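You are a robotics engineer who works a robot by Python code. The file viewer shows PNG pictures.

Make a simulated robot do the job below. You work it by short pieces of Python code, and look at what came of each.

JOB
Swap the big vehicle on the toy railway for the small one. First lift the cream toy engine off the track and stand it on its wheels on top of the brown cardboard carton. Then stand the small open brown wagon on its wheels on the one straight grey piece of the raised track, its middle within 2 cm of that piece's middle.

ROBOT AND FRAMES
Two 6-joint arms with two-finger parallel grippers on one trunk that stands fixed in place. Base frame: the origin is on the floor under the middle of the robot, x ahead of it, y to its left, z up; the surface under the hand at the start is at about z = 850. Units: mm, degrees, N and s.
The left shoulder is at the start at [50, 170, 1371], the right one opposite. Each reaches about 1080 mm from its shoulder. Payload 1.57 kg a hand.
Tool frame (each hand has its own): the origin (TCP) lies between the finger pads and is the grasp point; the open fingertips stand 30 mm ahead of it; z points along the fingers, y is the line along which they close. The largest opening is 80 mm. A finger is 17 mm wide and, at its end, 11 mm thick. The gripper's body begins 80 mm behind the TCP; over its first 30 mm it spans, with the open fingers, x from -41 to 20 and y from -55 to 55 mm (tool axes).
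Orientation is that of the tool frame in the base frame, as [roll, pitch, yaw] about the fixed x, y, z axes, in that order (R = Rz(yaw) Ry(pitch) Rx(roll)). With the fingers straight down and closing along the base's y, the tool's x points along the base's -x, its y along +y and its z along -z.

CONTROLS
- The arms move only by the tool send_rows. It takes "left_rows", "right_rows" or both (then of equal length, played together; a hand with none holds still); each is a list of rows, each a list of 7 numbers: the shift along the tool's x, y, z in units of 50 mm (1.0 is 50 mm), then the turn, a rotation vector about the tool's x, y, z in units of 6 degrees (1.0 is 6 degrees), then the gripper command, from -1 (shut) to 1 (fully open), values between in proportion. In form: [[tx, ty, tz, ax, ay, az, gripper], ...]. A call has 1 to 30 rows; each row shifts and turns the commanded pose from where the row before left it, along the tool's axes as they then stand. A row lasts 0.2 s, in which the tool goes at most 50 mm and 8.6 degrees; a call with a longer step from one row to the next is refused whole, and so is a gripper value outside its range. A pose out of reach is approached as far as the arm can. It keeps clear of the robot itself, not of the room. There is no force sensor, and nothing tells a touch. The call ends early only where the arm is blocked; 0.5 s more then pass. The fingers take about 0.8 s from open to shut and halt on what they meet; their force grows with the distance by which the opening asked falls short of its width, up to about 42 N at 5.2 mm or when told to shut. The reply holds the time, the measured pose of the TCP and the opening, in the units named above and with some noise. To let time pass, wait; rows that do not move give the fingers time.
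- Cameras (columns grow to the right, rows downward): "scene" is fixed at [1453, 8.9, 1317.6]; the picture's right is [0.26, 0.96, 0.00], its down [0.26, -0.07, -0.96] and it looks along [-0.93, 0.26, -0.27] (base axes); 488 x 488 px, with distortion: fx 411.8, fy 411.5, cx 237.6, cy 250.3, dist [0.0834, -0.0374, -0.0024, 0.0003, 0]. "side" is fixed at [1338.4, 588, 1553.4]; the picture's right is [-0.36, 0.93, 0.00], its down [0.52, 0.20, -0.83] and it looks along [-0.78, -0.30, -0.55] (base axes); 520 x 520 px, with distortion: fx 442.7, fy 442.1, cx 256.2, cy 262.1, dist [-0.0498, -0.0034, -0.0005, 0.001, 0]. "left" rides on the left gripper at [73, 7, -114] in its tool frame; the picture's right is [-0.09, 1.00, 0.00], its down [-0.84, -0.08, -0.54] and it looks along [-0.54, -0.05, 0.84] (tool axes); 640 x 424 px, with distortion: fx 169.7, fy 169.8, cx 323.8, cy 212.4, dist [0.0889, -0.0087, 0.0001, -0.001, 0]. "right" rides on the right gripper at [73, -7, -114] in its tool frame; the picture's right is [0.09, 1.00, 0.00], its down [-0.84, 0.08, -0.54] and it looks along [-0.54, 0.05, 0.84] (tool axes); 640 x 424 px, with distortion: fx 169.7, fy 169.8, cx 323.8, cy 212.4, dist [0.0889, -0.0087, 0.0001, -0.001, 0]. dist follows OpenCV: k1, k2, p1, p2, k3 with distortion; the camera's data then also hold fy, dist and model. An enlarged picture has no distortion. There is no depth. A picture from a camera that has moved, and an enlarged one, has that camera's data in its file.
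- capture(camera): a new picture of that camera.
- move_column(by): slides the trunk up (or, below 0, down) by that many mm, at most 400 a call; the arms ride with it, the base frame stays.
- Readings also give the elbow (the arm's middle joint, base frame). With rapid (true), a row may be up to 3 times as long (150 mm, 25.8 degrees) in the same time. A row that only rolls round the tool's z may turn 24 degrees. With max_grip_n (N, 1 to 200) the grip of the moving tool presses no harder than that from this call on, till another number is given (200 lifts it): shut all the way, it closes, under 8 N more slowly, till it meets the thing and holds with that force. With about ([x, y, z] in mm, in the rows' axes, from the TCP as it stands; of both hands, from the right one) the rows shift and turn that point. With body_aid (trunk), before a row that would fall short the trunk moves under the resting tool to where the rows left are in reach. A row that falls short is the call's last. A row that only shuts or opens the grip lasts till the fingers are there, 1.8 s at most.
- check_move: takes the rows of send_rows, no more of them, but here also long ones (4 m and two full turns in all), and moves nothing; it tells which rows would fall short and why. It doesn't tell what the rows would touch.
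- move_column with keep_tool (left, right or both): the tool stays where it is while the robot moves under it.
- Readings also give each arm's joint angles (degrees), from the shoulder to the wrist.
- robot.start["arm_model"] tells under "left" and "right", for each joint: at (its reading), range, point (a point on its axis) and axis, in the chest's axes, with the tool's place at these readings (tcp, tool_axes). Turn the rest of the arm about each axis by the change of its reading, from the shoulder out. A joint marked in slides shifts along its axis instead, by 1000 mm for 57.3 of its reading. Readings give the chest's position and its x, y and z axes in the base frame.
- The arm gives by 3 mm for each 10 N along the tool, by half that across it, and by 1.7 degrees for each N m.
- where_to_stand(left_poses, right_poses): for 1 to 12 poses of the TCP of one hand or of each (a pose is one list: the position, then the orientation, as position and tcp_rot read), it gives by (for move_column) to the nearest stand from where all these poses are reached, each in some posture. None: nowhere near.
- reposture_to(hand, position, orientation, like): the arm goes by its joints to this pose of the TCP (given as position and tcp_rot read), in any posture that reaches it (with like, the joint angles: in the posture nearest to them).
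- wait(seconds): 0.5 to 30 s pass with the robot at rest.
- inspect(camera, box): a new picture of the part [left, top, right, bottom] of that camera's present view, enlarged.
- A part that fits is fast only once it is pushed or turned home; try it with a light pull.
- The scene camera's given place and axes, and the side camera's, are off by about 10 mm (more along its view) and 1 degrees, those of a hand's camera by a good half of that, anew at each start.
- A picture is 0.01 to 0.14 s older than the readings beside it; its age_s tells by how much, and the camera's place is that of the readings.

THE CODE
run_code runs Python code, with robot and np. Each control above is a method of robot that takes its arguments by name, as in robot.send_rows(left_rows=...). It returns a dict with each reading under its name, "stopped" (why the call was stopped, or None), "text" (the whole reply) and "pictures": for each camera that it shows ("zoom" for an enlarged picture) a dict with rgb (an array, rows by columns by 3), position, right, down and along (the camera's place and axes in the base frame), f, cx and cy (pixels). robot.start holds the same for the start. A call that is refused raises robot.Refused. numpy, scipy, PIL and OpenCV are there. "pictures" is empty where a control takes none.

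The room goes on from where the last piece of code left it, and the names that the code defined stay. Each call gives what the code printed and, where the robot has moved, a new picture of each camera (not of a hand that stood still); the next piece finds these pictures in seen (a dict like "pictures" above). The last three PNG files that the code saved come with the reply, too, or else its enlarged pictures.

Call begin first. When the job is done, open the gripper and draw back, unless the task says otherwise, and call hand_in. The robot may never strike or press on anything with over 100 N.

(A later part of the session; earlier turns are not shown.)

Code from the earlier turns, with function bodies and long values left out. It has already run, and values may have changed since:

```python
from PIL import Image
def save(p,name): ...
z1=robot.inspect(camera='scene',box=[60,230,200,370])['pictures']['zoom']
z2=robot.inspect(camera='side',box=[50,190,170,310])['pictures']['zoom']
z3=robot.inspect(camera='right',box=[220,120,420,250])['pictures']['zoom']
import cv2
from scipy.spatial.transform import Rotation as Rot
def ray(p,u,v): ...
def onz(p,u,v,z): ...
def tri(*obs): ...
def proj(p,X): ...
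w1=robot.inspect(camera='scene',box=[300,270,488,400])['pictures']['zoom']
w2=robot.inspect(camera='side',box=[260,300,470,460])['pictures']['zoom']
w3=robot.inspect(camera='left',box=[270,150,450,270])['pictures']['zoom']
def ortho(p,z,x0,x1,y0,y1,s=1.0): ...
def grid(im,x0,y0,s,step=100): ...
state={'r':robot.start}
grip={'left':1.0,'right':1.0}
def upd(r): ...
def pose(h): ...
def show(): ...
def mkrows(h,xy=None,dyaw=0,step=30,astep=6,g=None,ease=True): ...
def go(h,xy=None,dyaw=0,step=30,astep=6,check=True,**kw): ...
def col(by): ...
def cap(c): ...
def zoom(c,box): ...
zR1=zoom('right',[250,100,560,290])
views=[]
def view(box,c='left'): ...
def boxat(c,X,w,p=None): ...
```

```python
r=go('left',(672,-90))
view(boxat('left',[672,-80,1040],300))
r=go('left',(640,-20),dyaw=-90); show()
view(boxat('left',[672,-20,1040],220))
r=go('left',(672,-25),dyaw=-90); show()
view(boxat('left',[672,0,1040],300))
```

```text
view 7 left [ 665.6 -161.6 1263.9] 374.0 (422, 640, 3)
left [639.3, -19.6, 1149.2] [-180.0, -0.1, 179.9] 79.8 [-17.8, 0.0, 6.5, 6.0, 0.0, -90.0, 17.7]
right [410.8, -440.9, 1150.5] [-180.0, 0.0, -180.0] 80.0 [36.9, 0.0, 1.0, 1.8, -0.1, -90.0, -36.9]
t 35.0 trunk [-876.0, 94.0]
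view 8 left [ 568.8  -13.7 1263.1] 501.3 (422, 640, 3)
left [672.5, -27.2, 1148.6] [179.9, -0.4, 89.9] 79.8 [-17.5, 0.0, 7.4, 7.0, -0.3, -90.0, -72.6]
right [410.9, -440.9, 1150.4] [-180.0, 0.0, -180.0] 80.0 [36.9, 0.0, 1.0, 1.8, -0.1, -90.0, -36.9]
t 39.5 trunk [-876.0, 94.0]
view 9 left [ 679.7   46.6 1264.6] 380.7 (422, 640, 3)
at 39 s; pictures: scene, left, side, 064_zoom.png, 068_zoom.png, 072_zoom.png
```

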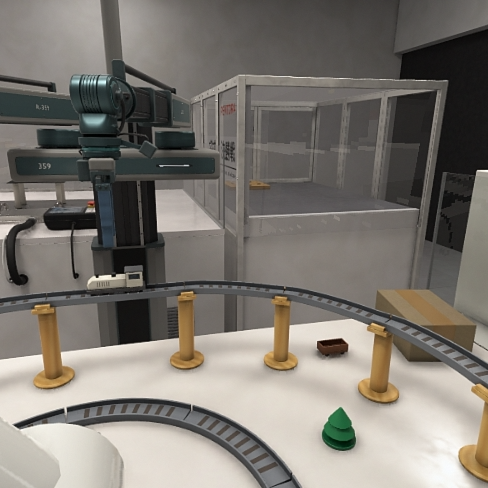

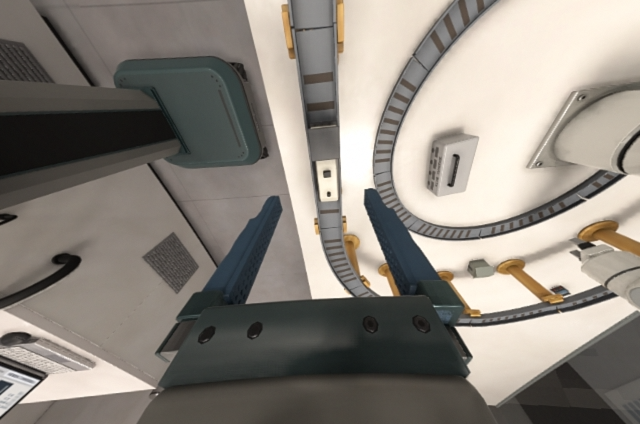

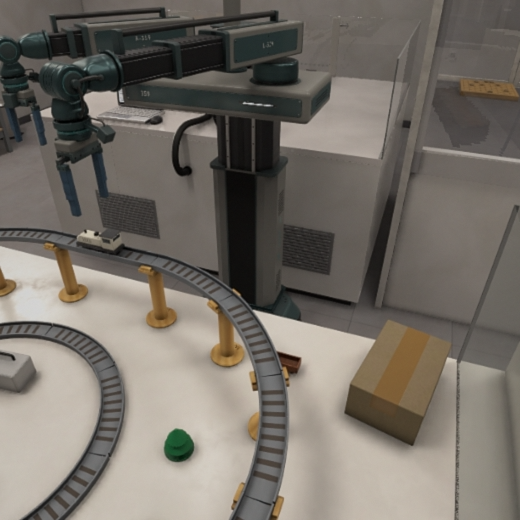

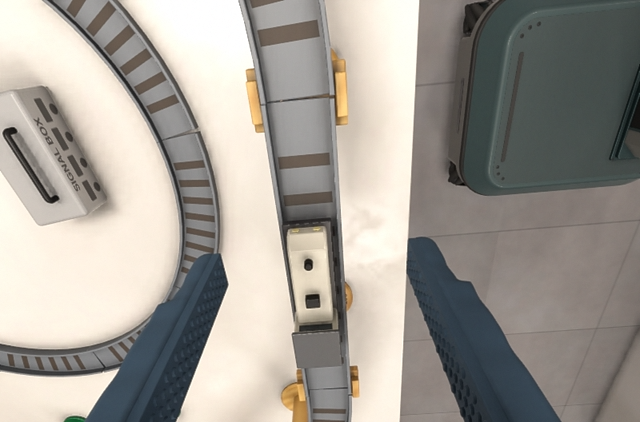

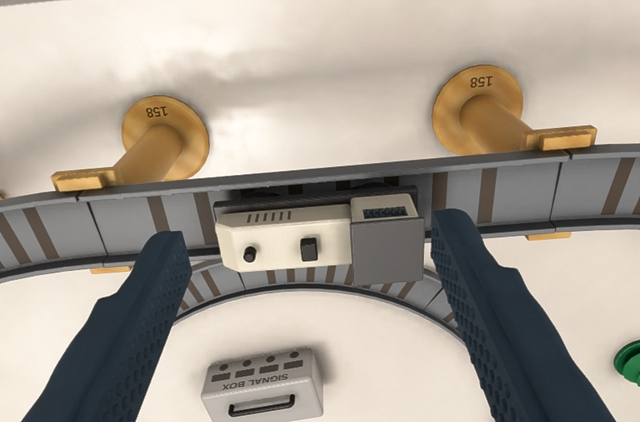

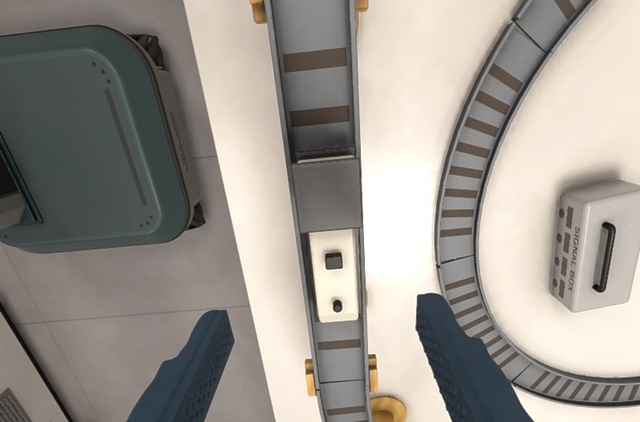

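```python
from scipy.optimize import least_squares
for z,c in((z1,'scene'),(z2,'side'),(z3,'right'),(w1,'scene'),(w2,'side'),(w3,'left'),(zR1,'right')): z['cam']=c
V=views
obs={
'A':[(V[4],247,128),(V[5],280,264),(V[6],244,303),(V[7],292,334),(V[8],354,285),(V[9],361,228),(z1,222,147),(z2,214,199),(z3,347,259)],
'B':[(V[4],261,219),(V[5],287,309),(V[6],256,392),(V[7],297,368),(V[8],423,280),(V[9],361,160),(z1,286,143),(z2,273,212),(z3,428,264)],
'C':[(V[4],333,212),(V[5],337,306),(V[6],355,386),(V[7],341,365),(V[8],424,218),(V[9],291,165),(z1,283,124),(z2,309,180),(z3,440,187)],
'D':[(V[4],326,119),(V[5],334,260),(V[6],349,295),(V[7],339,331),(V[8],350,223),(V[9],300,233),(z1,221,128),(z2,252,167),(z3,355,180)],
'chim':[(V[5],298,176),(V[6],279,131),(V[7],308,266),(V[8],249,257),(V[9],338,307),(z1,128,154),(z2,155,176),(z3,227,205)],
'dome':[(V[4],279,62),(V[5],304,225),(V[6],290,229),(V[7],312,302),(V[8],309,252),(V[9],334,261),(z1,184,150),(z2,203,186),(z3,300,210)],
'WA':[(V[1],244,275),(V[2],320,206),(V[3],321,195),(w3,77,258),(w1,61,278)],
'WB':[(V[1],405,260),(V[2],316,132),(V[3],321,268),(w3,150,251),(w1,128,269),(w2,94,213)],
'WC':[(V[1],401,176),(V[2],276,135),(V[3],358,266),(w3,148,221),(w1,111,252),(w2,101,201)],
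'WD':[(V[1],233,191),(V[2],283,208),(V[3],355,192),(w3,71,230),(w1,45,261)],
'J1':[(V[4],323,346),(V[5],324,351),(V[7],325,389)],
'J0':[(V[7],297,100),(V[9],340,382)],
'Kd':[(w1,204,125),(w2,313,109),(w3,366,106)],
'Kc':[(w1,337,123),(w2,469,170),(w3,577,131)],
'Ka':[(w2,220,265),(w3,295,349),(V[0],512,286),(V[3],271,368)],
'Kb':[(w1,458,215),(w2,402,347)],
'Ka0':[(w1,284,312),(w2,207,338),(w3,283,283),(V[0],479,250)],
}
obs['WA'][2]=(V[3],314,195)
cams=['left','right','scene','side']
corr={c:np.zeros(6) for c in cams}
def fix(p,c=None,k=None):
    c=p['cam'] if c is None else c
    k=corr[c] if k is None else k
    M=np.stack([p['right'],p['down'],p['along']],1)
    q=dict(p); q['position']=np.array(p['position'])+M@k[:3]
    M2=M@Rot.from_rotvec(np.radians(k[3:])).as_matrix()
    q['right'],q['down'],q['along']=M2.T
    return q
def pin(p,X):
    X=X-p['position']; z=X@p['along']
    return np.array([X@p['right']/z*p['f']+p['cx'],X@p['down']/z*p['f']+p['cy']]),z
def BA():
    names=list(obs)
    x0=np.concatenate([np.zeros(24)]+[tri(*obs[n])[0] for n in names])
    def res(x,verbose=False):
        out=[]
        for i,c in enumerate(cams):
            s=(5,0.6) if i<2 else (10,1)
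            out+=list(x[6*i:6*i+3]/s[0])+list(x[6*i+3:6*i+6]/s[1])
        for j,n in enumerate(names):
            X=x[24+3*j:27+3*j]; e=[]
            for p,u,v in obs[n]:
                i=cams.index(p['cam']); q=fix(p,k=x[6*i:6*i+6])
                uv,z=pin(q,X); mm=(uv-[u,v])*z/p['f']; out+=list(mm/0.8); e.append(round(float(np.linalg.norm(mm)),1))
            if verbose: print(n,X.round(1),e)
        return np.array(out)
    s=least_squares(res,x0,loss='soft_l1'); res(s.x,True)
    for i,c in enumerate(cams): corr[c]=s.x[6*i:6*i+6]; print(c,corr[c].round(2))
    return {n:s.x[24+3*j:27+3*j] for j,n in enumerate(names)}
P=BA()
```

```text
A [ 696.1   -3.4 1061.4] [0.6, 0.6, 0.9, 0.7, 1.1, 0.4, 0.2, 0.1, 0.7]
B [ 696.5   29.8 1061.2] [0.3, 0.7, 0.7, 0.7, 0.9, 0.9, 0.2, 1.4, 0.4]
C [ 663.4   29.6 1061.2] [0.8, 0.2, 0.2, 0.7, 1.0, 0.6, 0.1, 0.3, 0.9]
D [ 663.2   -3.7 1061.4] [0.9, 0.2, 0.5, 1.0, 0.6, 0.5, 0.4, 1.0, 0.3]
chim [ 679.8  -52.9 1055.3] [0.6, 0.9, 0.3, 0.8, 0.8, 0.5, 0.3, 0.1]
dome [ 679.7  -23.8 1054.9] [1.1, 1.2, 0.8, 0.3, 0.9, 1.1, 0.6, 0.3, 0.0]
WA [731.4 394.8 871.3] [1.0, 0.8, 1.0, 1.2, 0.1]
WB [730.9 454.6 871.6] [0.7, 0.8, 1.9, 0.2, 0.4, 10.0]
WC [702.3 454.7 871.4] [0.7, 0.4, 1.1, 2.3, 0.3, 0.8]
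WD [702.  395.1 870.8] [0.6, 0.5, 0.4, 3.3, 0.6]
J1 [ 678.2  110.7 1010.4] [1.2, 0.7, 3.2]
J0 [ 676.9 -143.6 1013. ] [1.1, 1.1]
Kd [594.8 604.8 931.4] [0.4, 1.1, 0.5]
Kc [622.2 730.7 931.4] [0.8, 0.8, 0.3]
Ka [787.  562.5 931.7] [0.5, 1.0, 2.0, 48.3]
Kb [815.3 688.6 933.7] [0.2, 0.2]
Ka0 [789.  562.8 850. ] [0.1, 0.4, 1.2, 2.1]
left [ 3.   -6.06 -5.12 -0.22 -0.16 -0.32]
right [ 3.62  3.99  1.57 -0.08  0.05  0.4 ]
scene [ 4.24 -0.72  2.89 -0.68 -0.54 -0.77]
side [ 0.15 -2.51 14.74 -1.22  0.53  0.08]
at 39 s; pictures: none, as the robot has not moved
```

```python
obs['Ka']=obs['Ka'][:3]; obs['Ka0'].append((V[3],271,368)); obs['WB']=obs['WB'][:5]
P=BA()
def mark(p,pts,name,scale=1):
    im=p['rgb'].copy()
    if scale!=1: im=cv2.resize(im,None,fx=scale,fy=scale,interpolation=cv2.INTER_CUBIC)
    q=fix(p)
    for X in pts:
        u,v=(proj(q,X)+0.5)*scale-0.5; cv2.circle(im,(int(round(u*8)),int(round(v*8))),16,(255,0,0),-1,cv2.LINE_AA,3)
    Image.fromarray(im).save(name)
def tips(h='left',w=None,tcp=None):
    p,R=pose(h) if tcp is None else tcp
    w=state['r'][h+'_gripper_width'] if w is None else w
    return [p+R.apply([x,s*y,30]) for x in(-8.5,8.5) for s in(-1,1) for y in (w/2,w/2+11)]
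def zat(c,X,w):
    p=fix(cap(c),c); return view(boxat(c,X,w,p),c)
a=zat('scene',[675,-20,1085],85); b=zat('side',[675,-20,1085],90); c=zat('left',[672,-27,1120],150)
mark(a,tips(),'a.png',2); mark(b,tips(),'b.png',2); mark(c,tips(),'c.png',1.5)
```

```text
A [ 696.1   -3.4 1061.9] [0.6, 0.6, 0.9, 0.7, 1.1, 0.5, 0.2, 0.2, 0.7]
B [ 696.5   29.9 1061.6] [0.3, 0.7, 0.7, 0.7, 0.9, 0.9, 0.2, 1.5, 0.4]
C [ 663.3   29.6 1061.7] [0.7, 0.2, 0.2, 0.6, 1.1, 0.6, 0.1, 0.2, 0.9]
D [ 663.2   -3.7 1061.9] [0.9, 0.2, 0.5, 1.0, 0.5, 0.5, 0.4, 0.9, 0.3]
chim [ 679.8  -52.9 1055.8] [0.6, 0.8, 0.4, 0.8, 0.8, 0.4, 0.3, 0.1]
dome [ 679.7  -23.8 1055.4] [1.2, 1.2, 0.8, 0.3, 0.9, 1.1, 0.5, 0.3, 0.0]
WA [731.5 395.  871.5] [1.1, 0.6, 0.8, 1.2, 0.1]
WB [731.4 454.6 871.3] [1.2, 0.8, 1.1, 0.4, 0.4]
WC [702.3 454.8 871.8] [0.7, 0.6, 0.9, 2.4, 0.2, 0.4]
WD [702.  395.2 871.1] [0.6, 0.2, 0.4, 3.4, 0.5]
J1 [ 678.1  110.7 1010.7] [1.1, 0.7, 3.1]
J0 [ 677.  -143.6 1013.4] [1.1, 1.1]
Kd [594.7 605.1 931.9] [0.6, 1.4, 0.6]
Kc [622.1 731.  931.9] [0.6, 0.6, 0.2]
Ka [787.5 563.4 932.6] [0.5, 0.6, 1.4]
Kb [815.1 689.3 933.7] [0.3, 0.3]
Ka0 [789.  563.2 850.4] [0.2, 0.5, 1.1, 2.2, 0.2]
left [ 2.72 -5.7  -5.49 -0.19 -0.08 -0.32]
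right [ 3.63  4.22  1.23 -0.09  0.05  0.38]
scene [ 5.07 -0.55  1.98 -0.64 -0.58 -0.74]
side [ 1.93  0.33 13.94 -1.02  0.45  0.04]
view 10 scene [1453.     8.9 1317.6] 2371.0 (488, 488, 3)
view 11 side [1338.4  588.  1553.4] 2486.9 (520, 520, 3)
view 12 left [ 679.7   46.6 1264.6] 730.7 (422, 640, 3)
at 39 s; pictures: a.png, b.png, c.png
```

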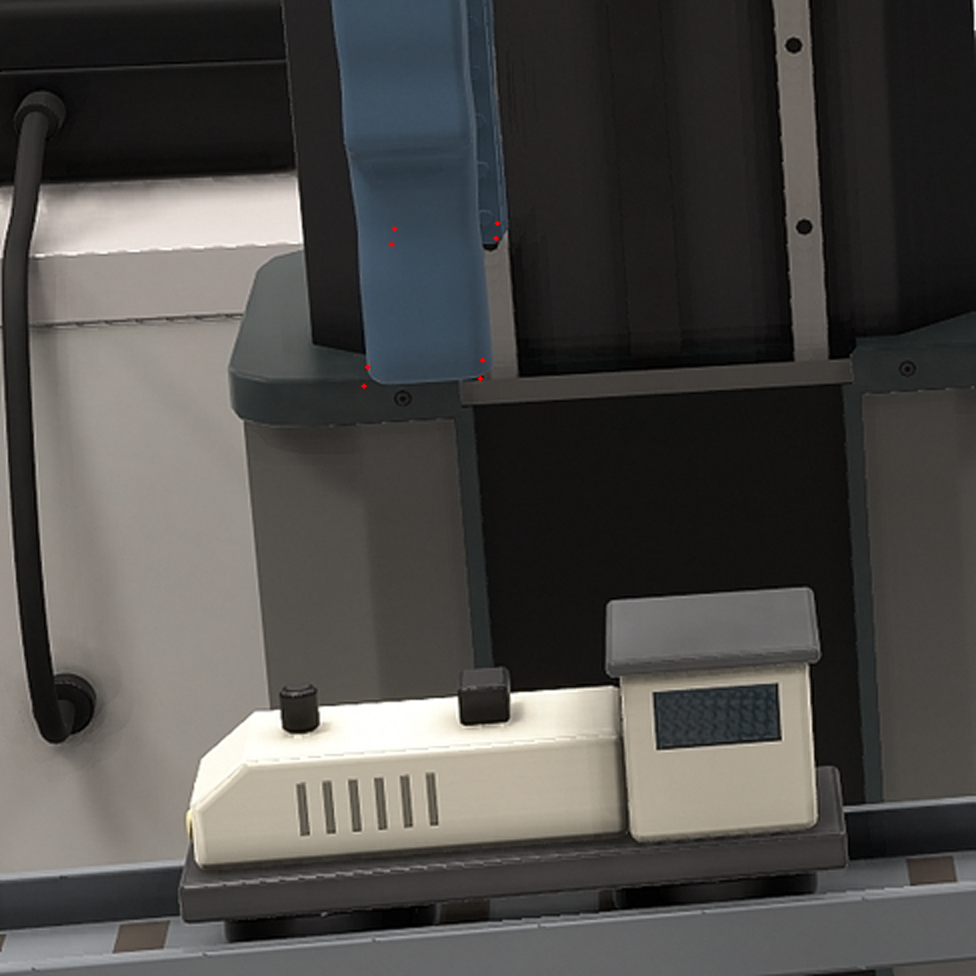

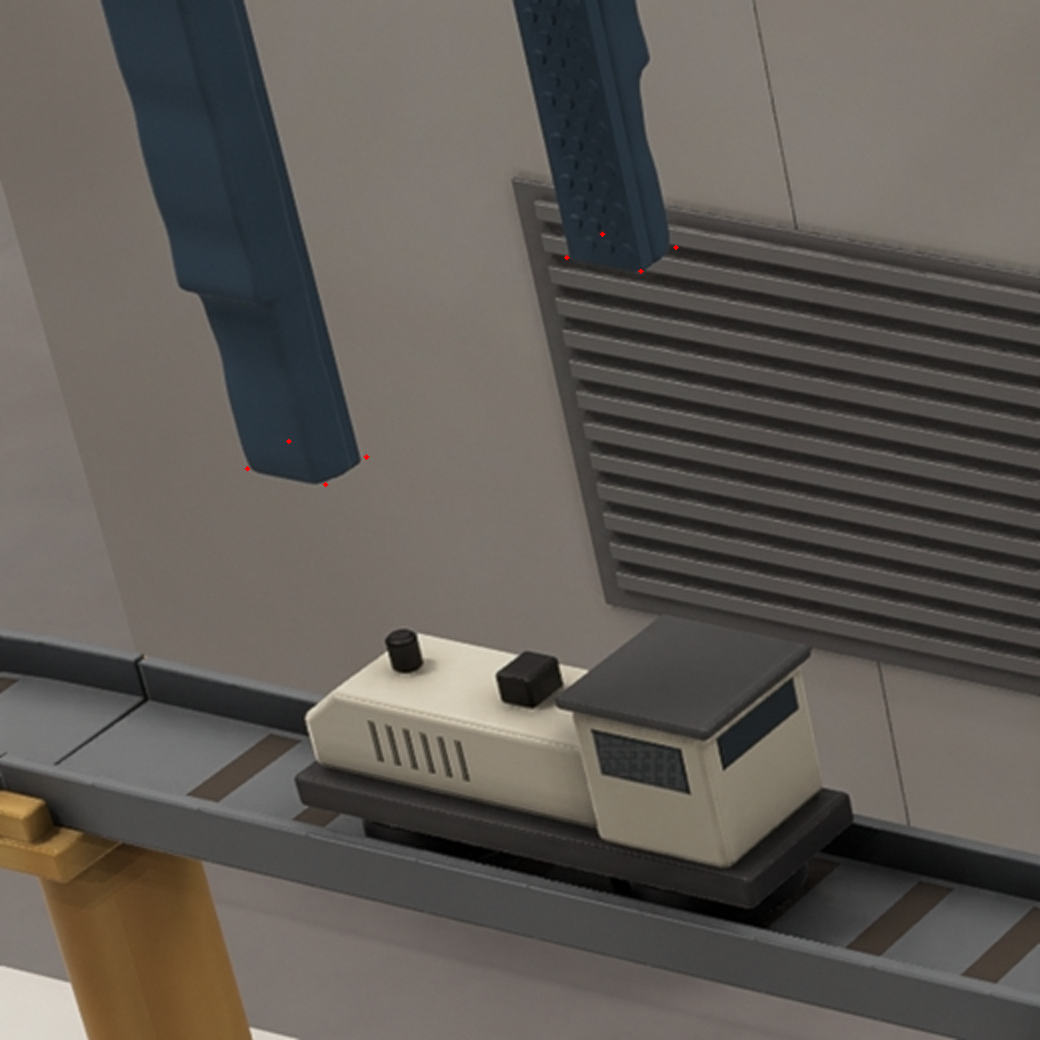

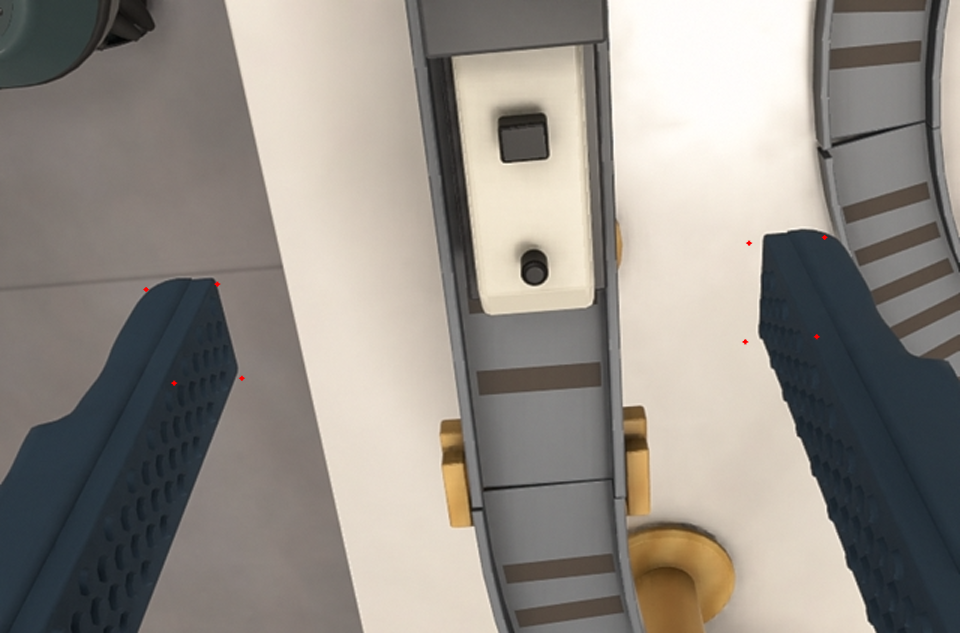

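```python
fa,fb=fix(a),fix(b)
def t2(ua,ub): return tri((fa,ua[0]/2-.25,ua[1]/2-.25),(fb,ub[0]/2-.25,ub[1]/2-.25))
print('hood top front',t2((248,762),(338,692)))
print('hood bottom front',t2((200,866),(320,765)))
print('chassis top front',t2((180,886),(296,778)),'bot',t2((183,922),(302,806)))
print('chassis top rear',t2((847,835),(746,883)),'bot',t2((849,868),(752,908)), 'far', t2((836,767),(850,795)))
print('cab front bottom',t2((634,842),(603,838)))
print('far wall top at J0', tri((fb,143/2,655/2),(fix(c),474/1.5,510/1.5)), 'floor',tri((fb,147/2,698/2),(fix(c),484/1.5,490/1.5)))
print('near wall top at J0', tri((fb,3/2,757/2),(fix(c),620/1.5,498/1.5)))
print('far wall top J1',tri((fix(z1),430,181),(fix(z2),465,275),(fix(z3),606,150)), 'near', tri((fix(z2),420,318),(fix(V[4]),291,346)))
f6=fix(V[6])
print('hood top edges',[onz(f6,u,v,1049).round(1) for u,v in [(233,100),(325,92),(258,283),(336,278)]])
```

```text
hood top front (array([ 691.7,  -60.4, 1048.7]), [0.3, 0.3])
hood bottom front (array([ 692.6,  -68.9, 1031.4]), [0.2, 0.2])
chassis top front (array([ 696.4,  -71.8, 1029.8]), [0.1, 0.1]) bot (array([ 696.8,  -71.8, 1023.7]), [0.2, 0.2])
chassis top rear (array([ 697.6,   32.7, 1030.1]), [0.3, 0.3]) bot (array([ 697.4,   32.7, 1024.2]), [0.4, 0.4]) far (array([ 663.6,   32.4, 1029.6]), [0.2, 0.2])
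cab front bottom (array([ 694.8,   -1.4, 1030.8]), [0.2, 0.2])
far wall top at J0 (array([ 656. , -146. , 1019.4]), [0.0, 0.0]) floor (array([ 658.7, -145.5, 1010.8]), [0.2, 0.2])
near wall top at J0 (array([ 698.1, -144.9, 1019.4]), [0.2, 0.2])
far wall top J1 (array([ 656.5,  110.4, 1018.2]), [1.4, 1.0, 0.8]) near (array([ 697.3,  107.3, 1017.6]), [0.9, 0.9])
hood top edges [array([ 691.6,  -61.4, 1049. ]), array([ 665.6,  -61.3, 1049. ]), array([ 692. ,   -4.6, 1049. ]), array([ 666.8,   -4.2, 1049. ])]
at 39 s; pictures: none, as the robot has not moved
```

```python
def setgrip(h,g,n=1,**kw):
    grip[h]=g
    return upd(robot.send_rows(**{h+'_rows':[[0,0,0,0,0,0,g]]*n},**kw))
def toz(z,h='left'):
    return col(z-pose(h)[0][2])
r=go('left',(679.8,-17.5)); show()
setgrip('left',0.3); show()
toz(1090); show()
a=zat('scene',[678,-20,1050],85); b=zat('side',[678,-20,1050],90); c=zat('left',[680,-17,1055],200)
mark(a,tips(),'a.png',1.5); mark(b,tips(),'b.png',1.5); mark(c,tips(),'c.png',1.5)
```

```text
left [680.8, -17.0, 1149.0] [179.9, -0.3, 89.9] 79.8 [-16.5, 0.0, 7.6, 7.1, -0.2, -90.0, -73.6]
right [411.1, -440.6, 1150.4] [-180.0, 0.0, -180.0] 80.0 [36.9, 0.0, 1.0, 1.8, -0.1, -90.0, -36.9]
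t 40.0 trunk [-876.0, 94.0]
left [680.5, -16.8, 1149.1] [179.9, -0.4, 89.9] 52.2 [-16.5, 0.0, 7.6, 7.1, -0.2, -90.1, -73.6]
right [410.9, -440.9, 1150.4] [-180.0, 0.0, -180.0] 80.0 [36.9, 0.0, 1.0, 1.8, -0.1, -90.0, -36.9]
t 40.7 trunk [-876.0, 94.0]
left [679.5, -16.7, 1090.8] [179.9, -0.4, 89.9] 52.2 [-16.5, 0.0, 7.6, 7.1, -0.2, -90.1, -73.6]
right [410.9, -440.1, 1090.3] [-180.0, 0.0, -180.0] 80.0 [36.8, 0.0, 1.0, 1.8, -0.1, -90.0, -36.8]
t 42.0 trunk [-817.0, 153.0]
view 13 scene [1453.     8.9 1317.6] 2373.3 (488, 488, 3)
view 14 side [1338.4  588.  1553.4] 2491.4 (520, 520, 3)
view 15 left [ 687.5   56.9 1204.3] 551.2 (422, 640, 3)
at 42 s; pictures: scene, right, left, side, a.png, b.png, c.png
```

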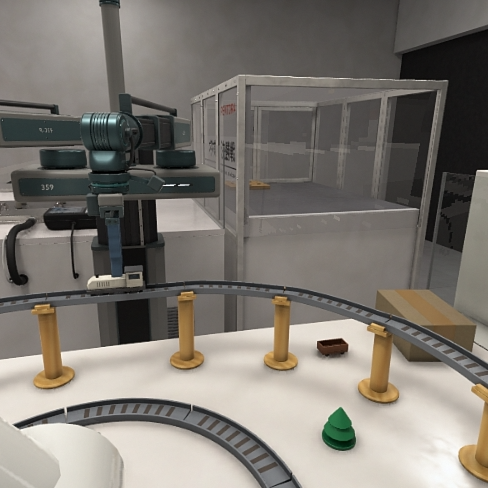

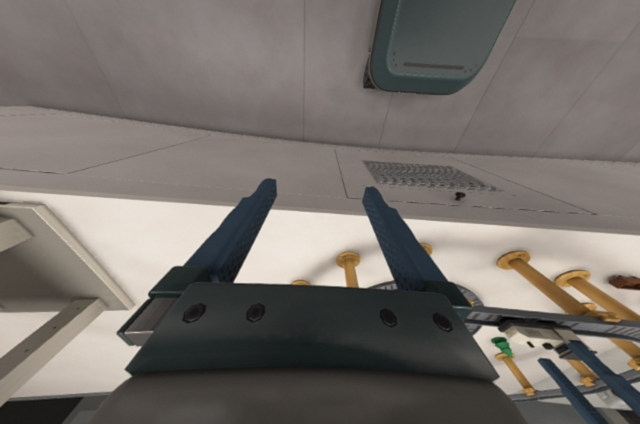

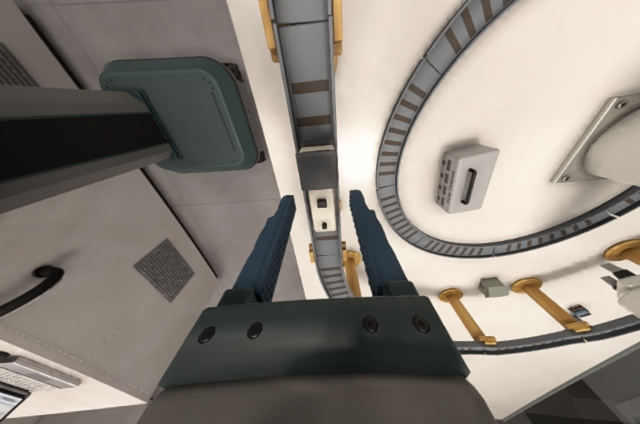

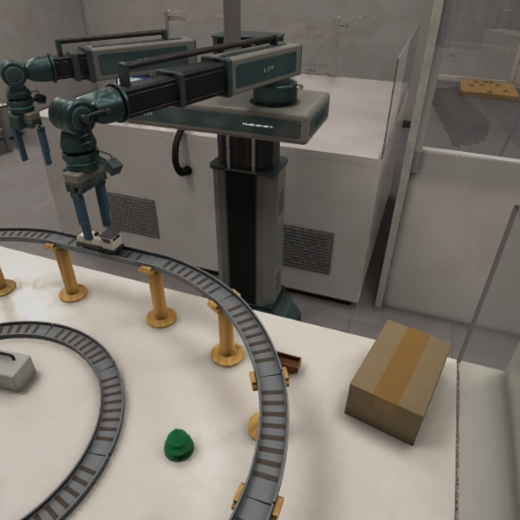

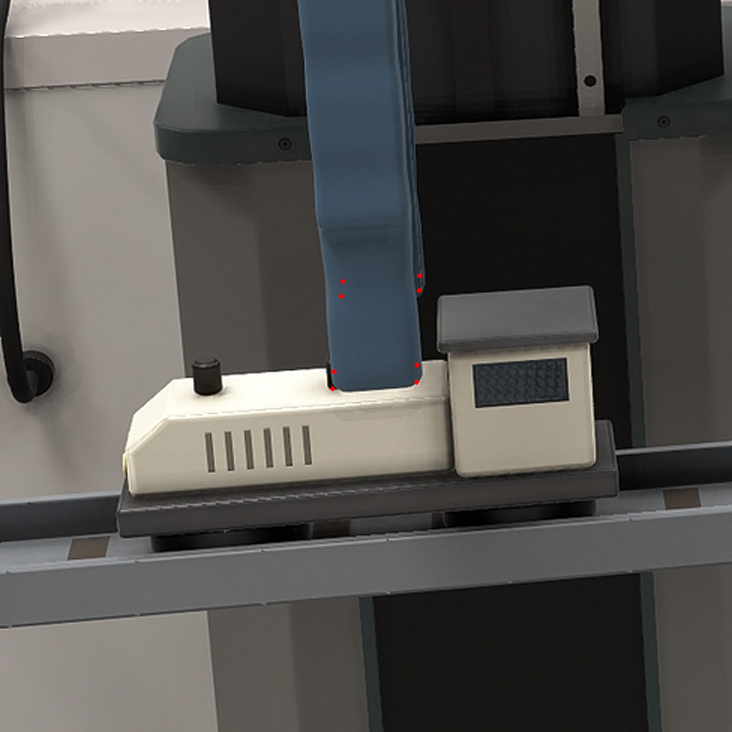

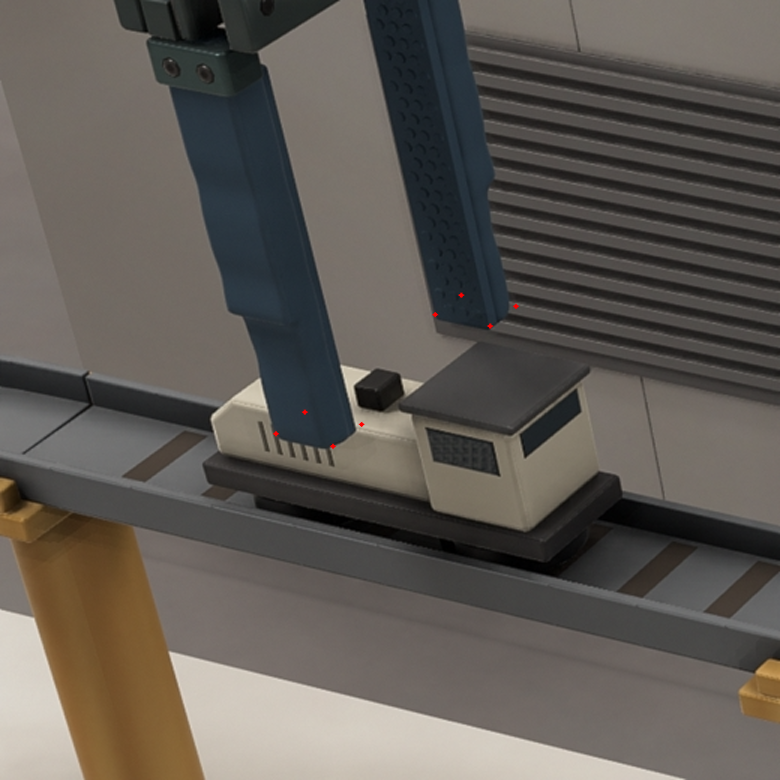

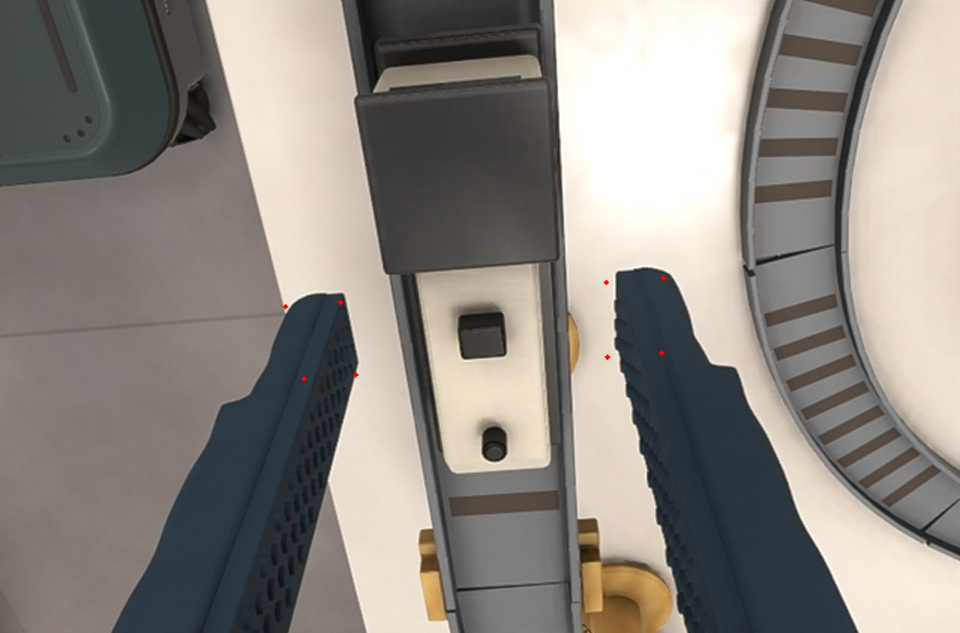

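```python
col(-27); show()
a=zat('scene',[678,-20,1050],85); b=zat('side',[678,-20,1050],90); c=zat('left',[680,-17,1045],200)
```

```text
left [679.7, -14.9, 1063.9] [179.9, -0.4, 89.9] 52.2 [-16.5, 0.0, 7.6, 7.1, -0.2, -90.1, -73.6]
right [410.4, -439.9, 1062.4] [-180.0, 0.0, -180.0] 80.0 [36.9, 0.0, 1.0, 1.8, -0.1, -90.0, -36.9]
t 43.0 trunk [-790.0, 180.0]
view 16 scene [1453.     8.9 1317.6] 2373.3 (488, 488, 3)
view 17 side [1338.4  588.  1553.4] 2491.4 (520, 520, 3)
view 18 left [ 687.6   57.4 1178.2] 546.6 (422, 640, 3)
at 43 s; pictures: scene, right, left, side, 093_zoom.png, 095_zoom.png, 097_zoom.png
```

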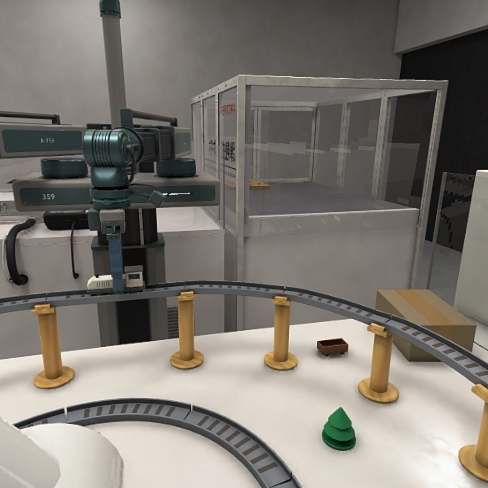

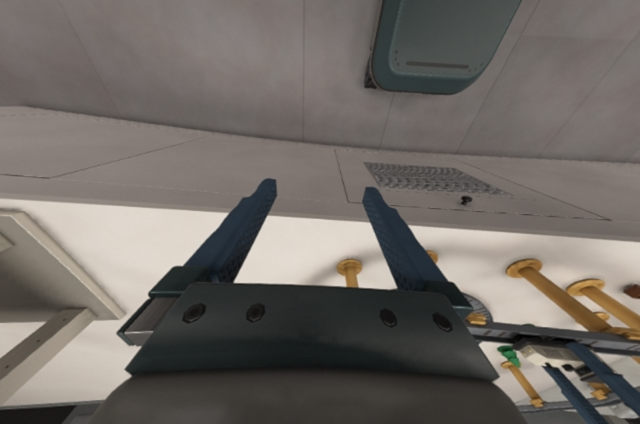

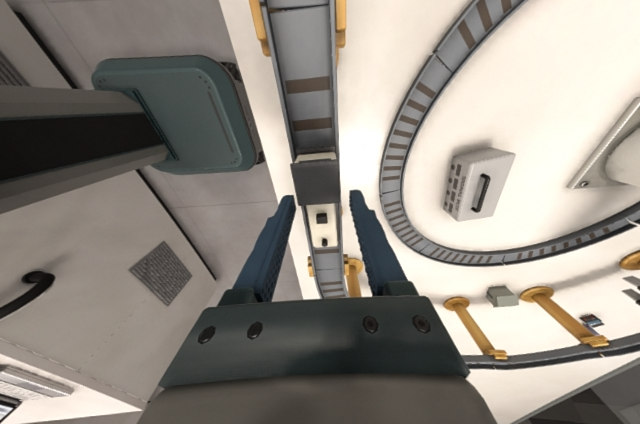

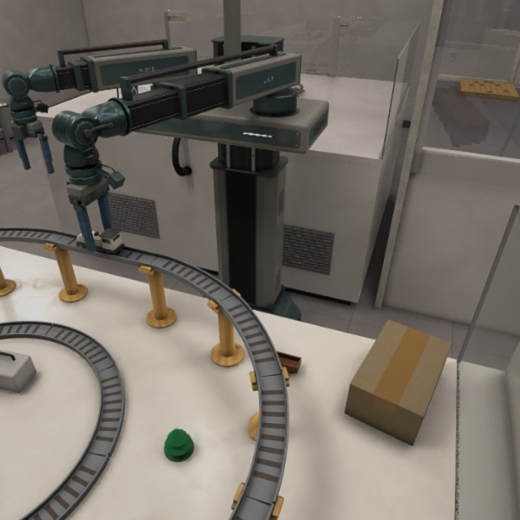

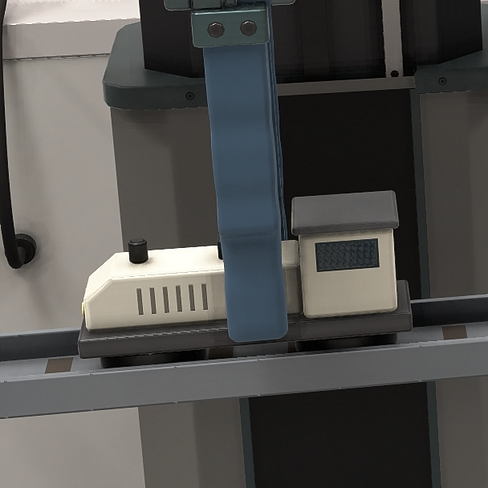

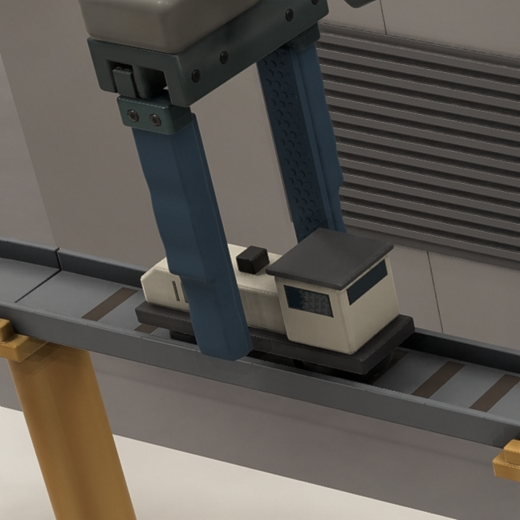

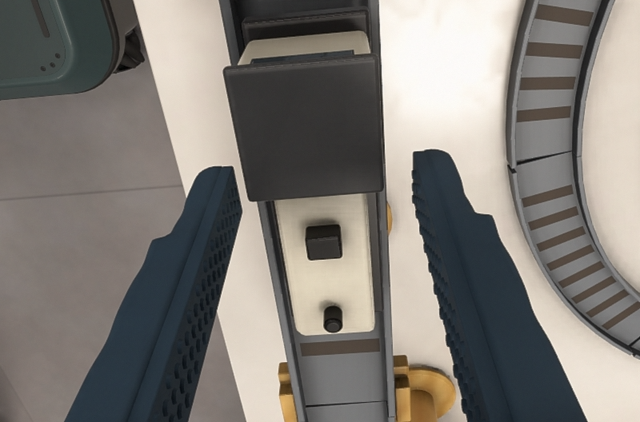

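```python
upd(robot.send_rows(left_rows=[[-0.04,0,0,0,0,0,0.3],[0,0,0,0,0,0,0.3]])); show()
setgrip('left',-0.1); show()
setgrip('left',-1,max_grip_n=18); upd(robot.wait(seconds=0.5)); show()
zg=pose('left')[0].copy()
a=zat('scene',[678,-20,1050],85); b=zat('side',[678,-20,1050],90); c=zat('left',[680,-17,1045],200)
```

```text
left [680.3, -17.7, 1063.4] [179.9, -0.4, 89.9] 52.2 [-16.7, 0.0, 7.6, 7.1, -0.2, -90.1, -73.4]
right [410.5, -440.0, 1062.4] [-180.0, 0.0, -180.0] 80.0 [36.9, 0.0, 1.0, 1.8, -0.1, -90.0, -36.9]
t 43.6 trunk [-790.0, 180.0]
left [680.4, -18.2, 1063.4] [-180.0, -0.4, 89.9] 36.1 [-16.7, 0.0, 7.6, 7.1, -0.3, -90.1, -73.4]
right [410.5, -440.0, 1062.4] [-180.0, 0.0, -180.0] 80.0 [36.9, 0.0, 1.0, 1.8, -0.1, -90.0, -36.9]
t 44.8 trunk [-790.0, 180.0]
left [680.8, -18.2, 1063.4] [179.9, 0.1, 89.9] 25.6 [-16.6, 0.0, 7.6, 7.1, 0.1, -89.9, -73.5]
right [410.4, -440.0, 1062.4] [-180.0, 0.0, -180.0] 80.0 [36.9, 0.0, 1.0, 1.8, -0.1, -90.0, -36.9]
t 46.5 trunk [-790.0, 180.0]
view 19 scene [1453.     8.9 1317.6] 2373.3 (488, 488, 3)
view 20 side [1338.4  588.  1553.4] 2491.4 (520, 520, 3)
view 21 left [ 688.6   53.9 1178.1] 550.6 (422, 640, 3)
at 47 s; pictures: scene, left, side, 104_zoom.png, 106_zoom.png, 108_zoom.png
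```

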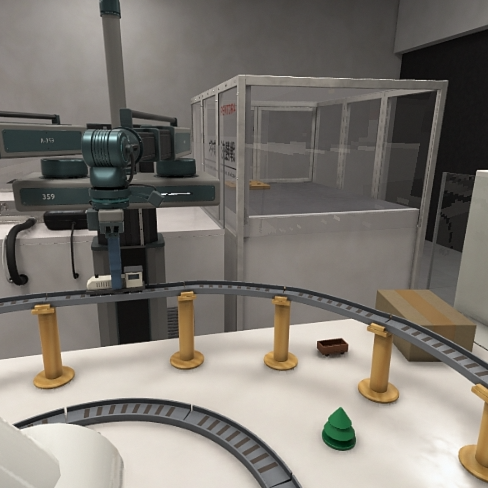

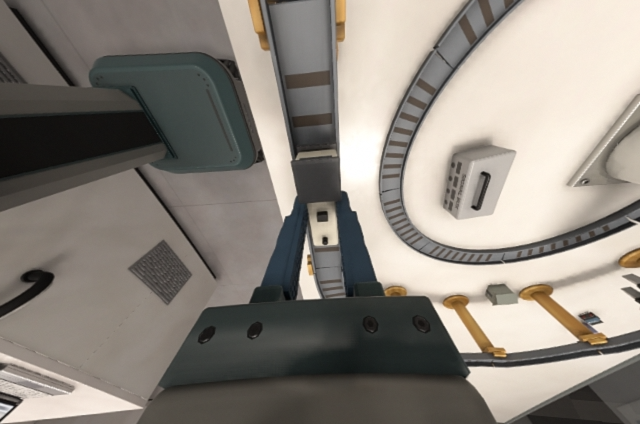

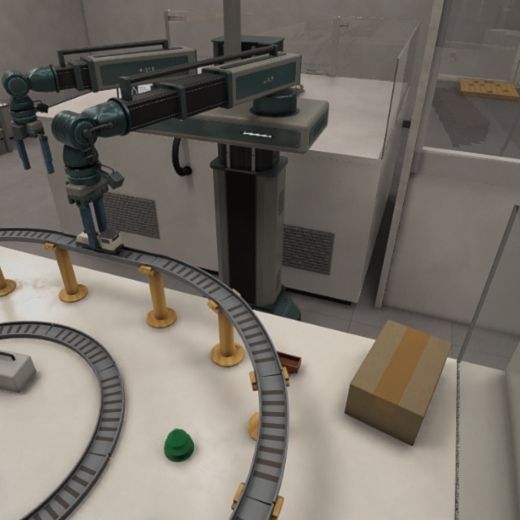

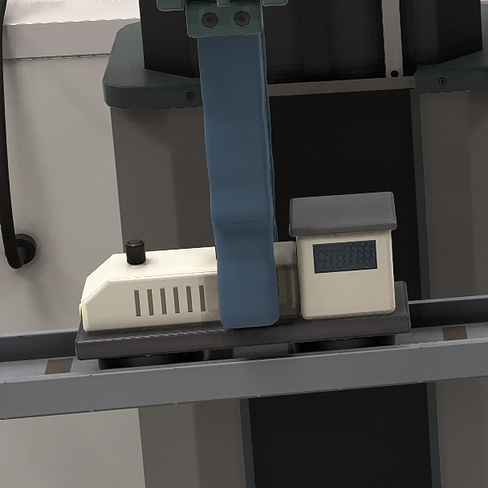

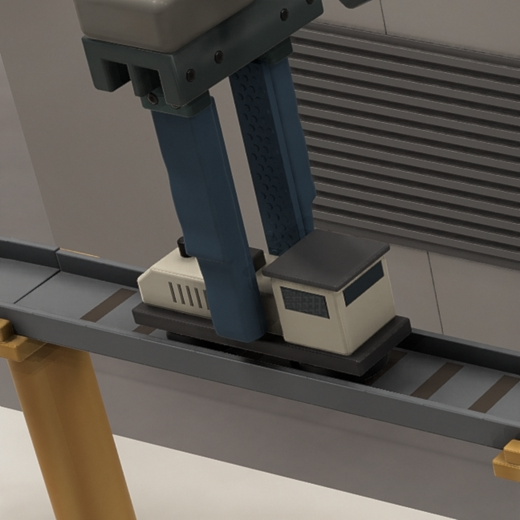

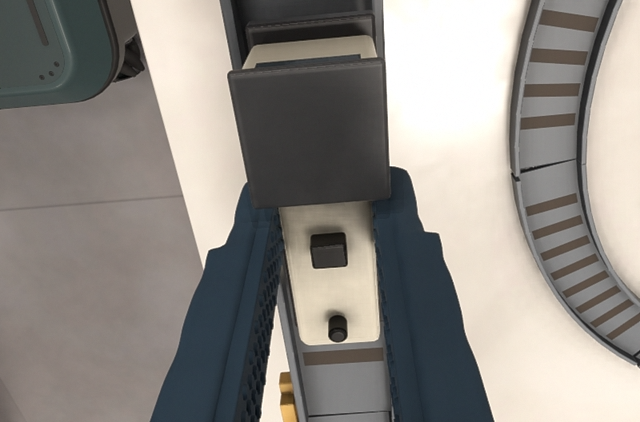

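```python
upd(robot.send_rows(left_rows=[[0,-0.025,0,0,0,0,-1],[0,0,0,0,0,0,-1]])); show()
col(6); show()
col(12); show()
a=zat('scene',[678,-20,1040],170); b=zat('side',[678,-20,1040],170); c=zat('scene',[678,-20,1050],85)
```

```text
left [678.0, -18.9, 1062.5] [179.8, 0.1, 89.9] 25.6 [-16.6, 0.0, 7.5, 7.1, 0.1, -89.8, -73.4]
right [410.4, -439.9, 1062.4] [-180.0, 0.0, -180.0] 80.0 [36.9, 0.0, 1.0, 1.8, -0.1, -90.0, -36.9]
t 47.1 trunk [-790.0, 180.0]
left [679.4, -19.1, 1069.9] [179.9, 0.0, 89.9] 25.6 [-16.7, 0.0, 7.5, 7.1, 0.0, -90.0, -73.4]
right [410.5, -440.7, 1069.3] [-180.0, 0.0, -180.0] 80.0 [36.8, 0.0, 1.0, 1.8, -0.1, -90.0, -36.8]
t 48.0 trunk [-796.0, 174.0]
left [679.0, -19.4, 1080.2] [179.9, 0.0, 89.9] 25.6 [-16.7, 0.0, 7.5, 7.1, 0.1, -90.0, -73.4]
right [410.5, -441.0, 1080.9] [-180.0, 0.0, -180.0] 80.0 [36.9, 0.0, 1.0, 1.8, -0.1, -90.0, -36.9]
t 48.9 trunk [-808.0, 162.0]
view 22 scene [1453.     8.9 1317.6] 1186.6 (488, 488, 3)
view 23 side [1338.4  588.  1553.4] 1315.6 (520, 520, 3)
view 24 scene [1453.     8.9 1317.6] 2373.3 (488, 488, 3)
at 49 s; pictures: scene, right, left, side, 114_zoom.png, 116_zoom.png, 118_zoom.png
```

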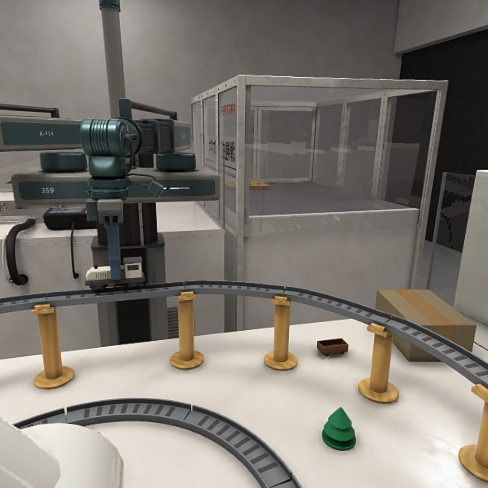

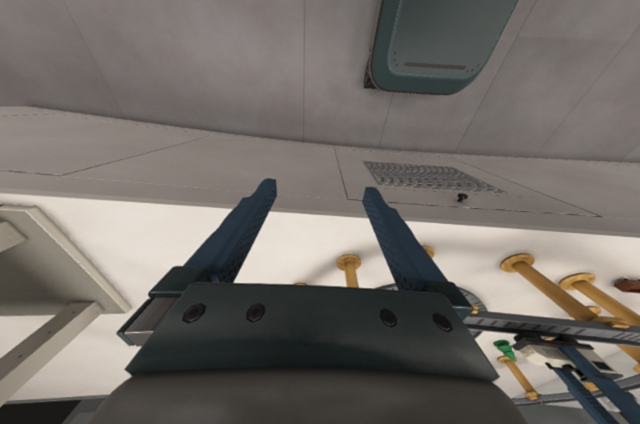

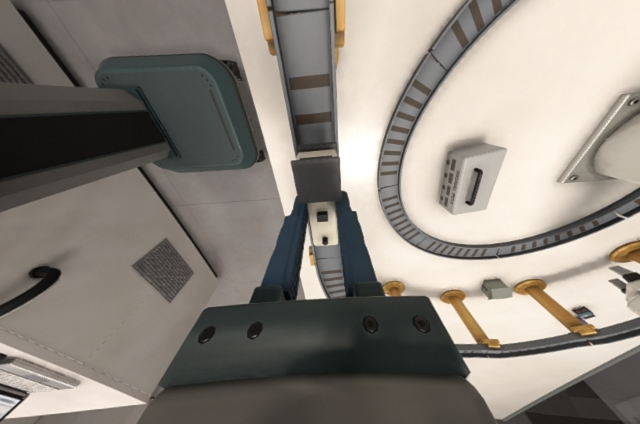

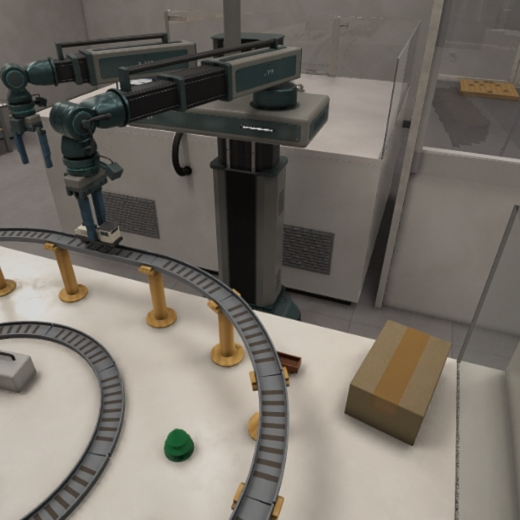

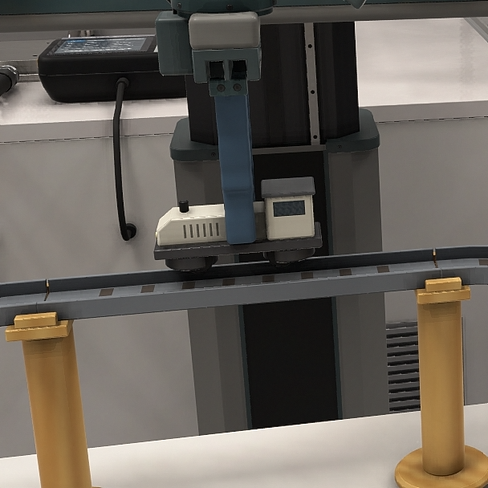

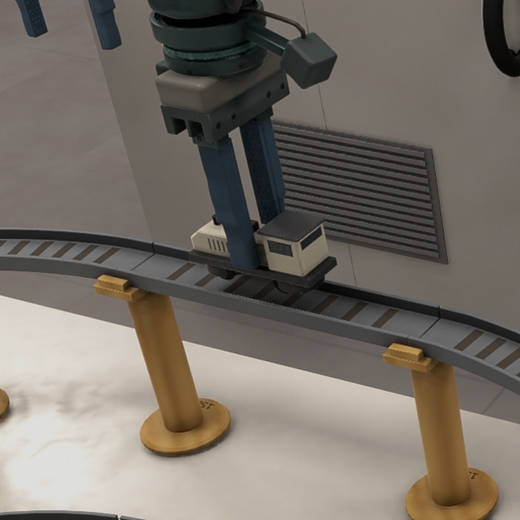

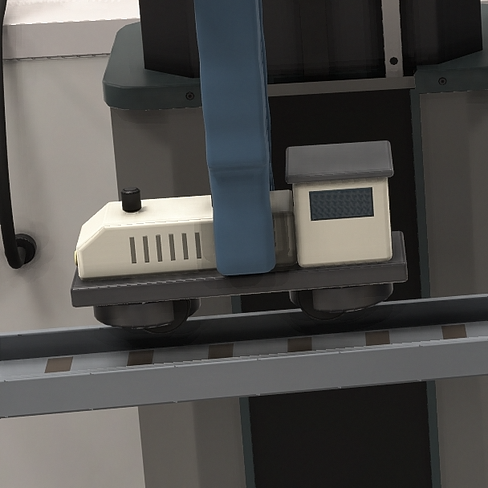

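```python
col(50); show()
r=go('left',(670,400),dyaw=78,step=22,astep=4); show()
r=go('left',(704,646),step=20); show()
c=view(boxat('left',[705,647,932],300))
```

```text
left [679.2, -18.4, 1129.9] [179.9, 0.0, 89.9] 25.6 [-16.7, 0.0, 7.5, 7.1, 0.0, -90.0, -73.4]
right [411.0, -441.3, 1131.7] [-180.0, 0.0, -180.0] 80.0 [36.9, 0.0, 1.0, 1.8, -0.1, -90.0, -36.9]
t 50.1 trunk [-858.0, 112.0]
left [669.5, 401.0, 1132.9] [179.7, -0.1, 167.9] 25.6 [20.4, 0.0, 7.7, 7.2, -0.3, -89.9, -32.5]
right [410.5, -439.2, 1131.9] [-180.0, 0.0, -180.0] 80.0 [36.8, 0.0, 1.0, 1.8, -0.1, -90.0, -36.9]
t 55.8 trunk [-858.0, 112.0]
left [705.1, 645.6, 1131.3] [179.7, -0.2, 167.8] 25.6 [36.0, 0.0, 11.9, 11.5, -0.3, -89.8, -48.1]
right [410.6, -438.8, 1132.0] [-179.9, 0.0, -180.0] 80.0 [36.8, 0.0, 1.0, 1.8, -0.1, -90.0, -36.9]
t 60.0 trunk [-858.0, 112.0]
view 25 left [ 635.   667.  1244.9] 381.3 (422, 640, 3)
at 60 s; pictures: scene, right, left, side, 126_zoom.png
```

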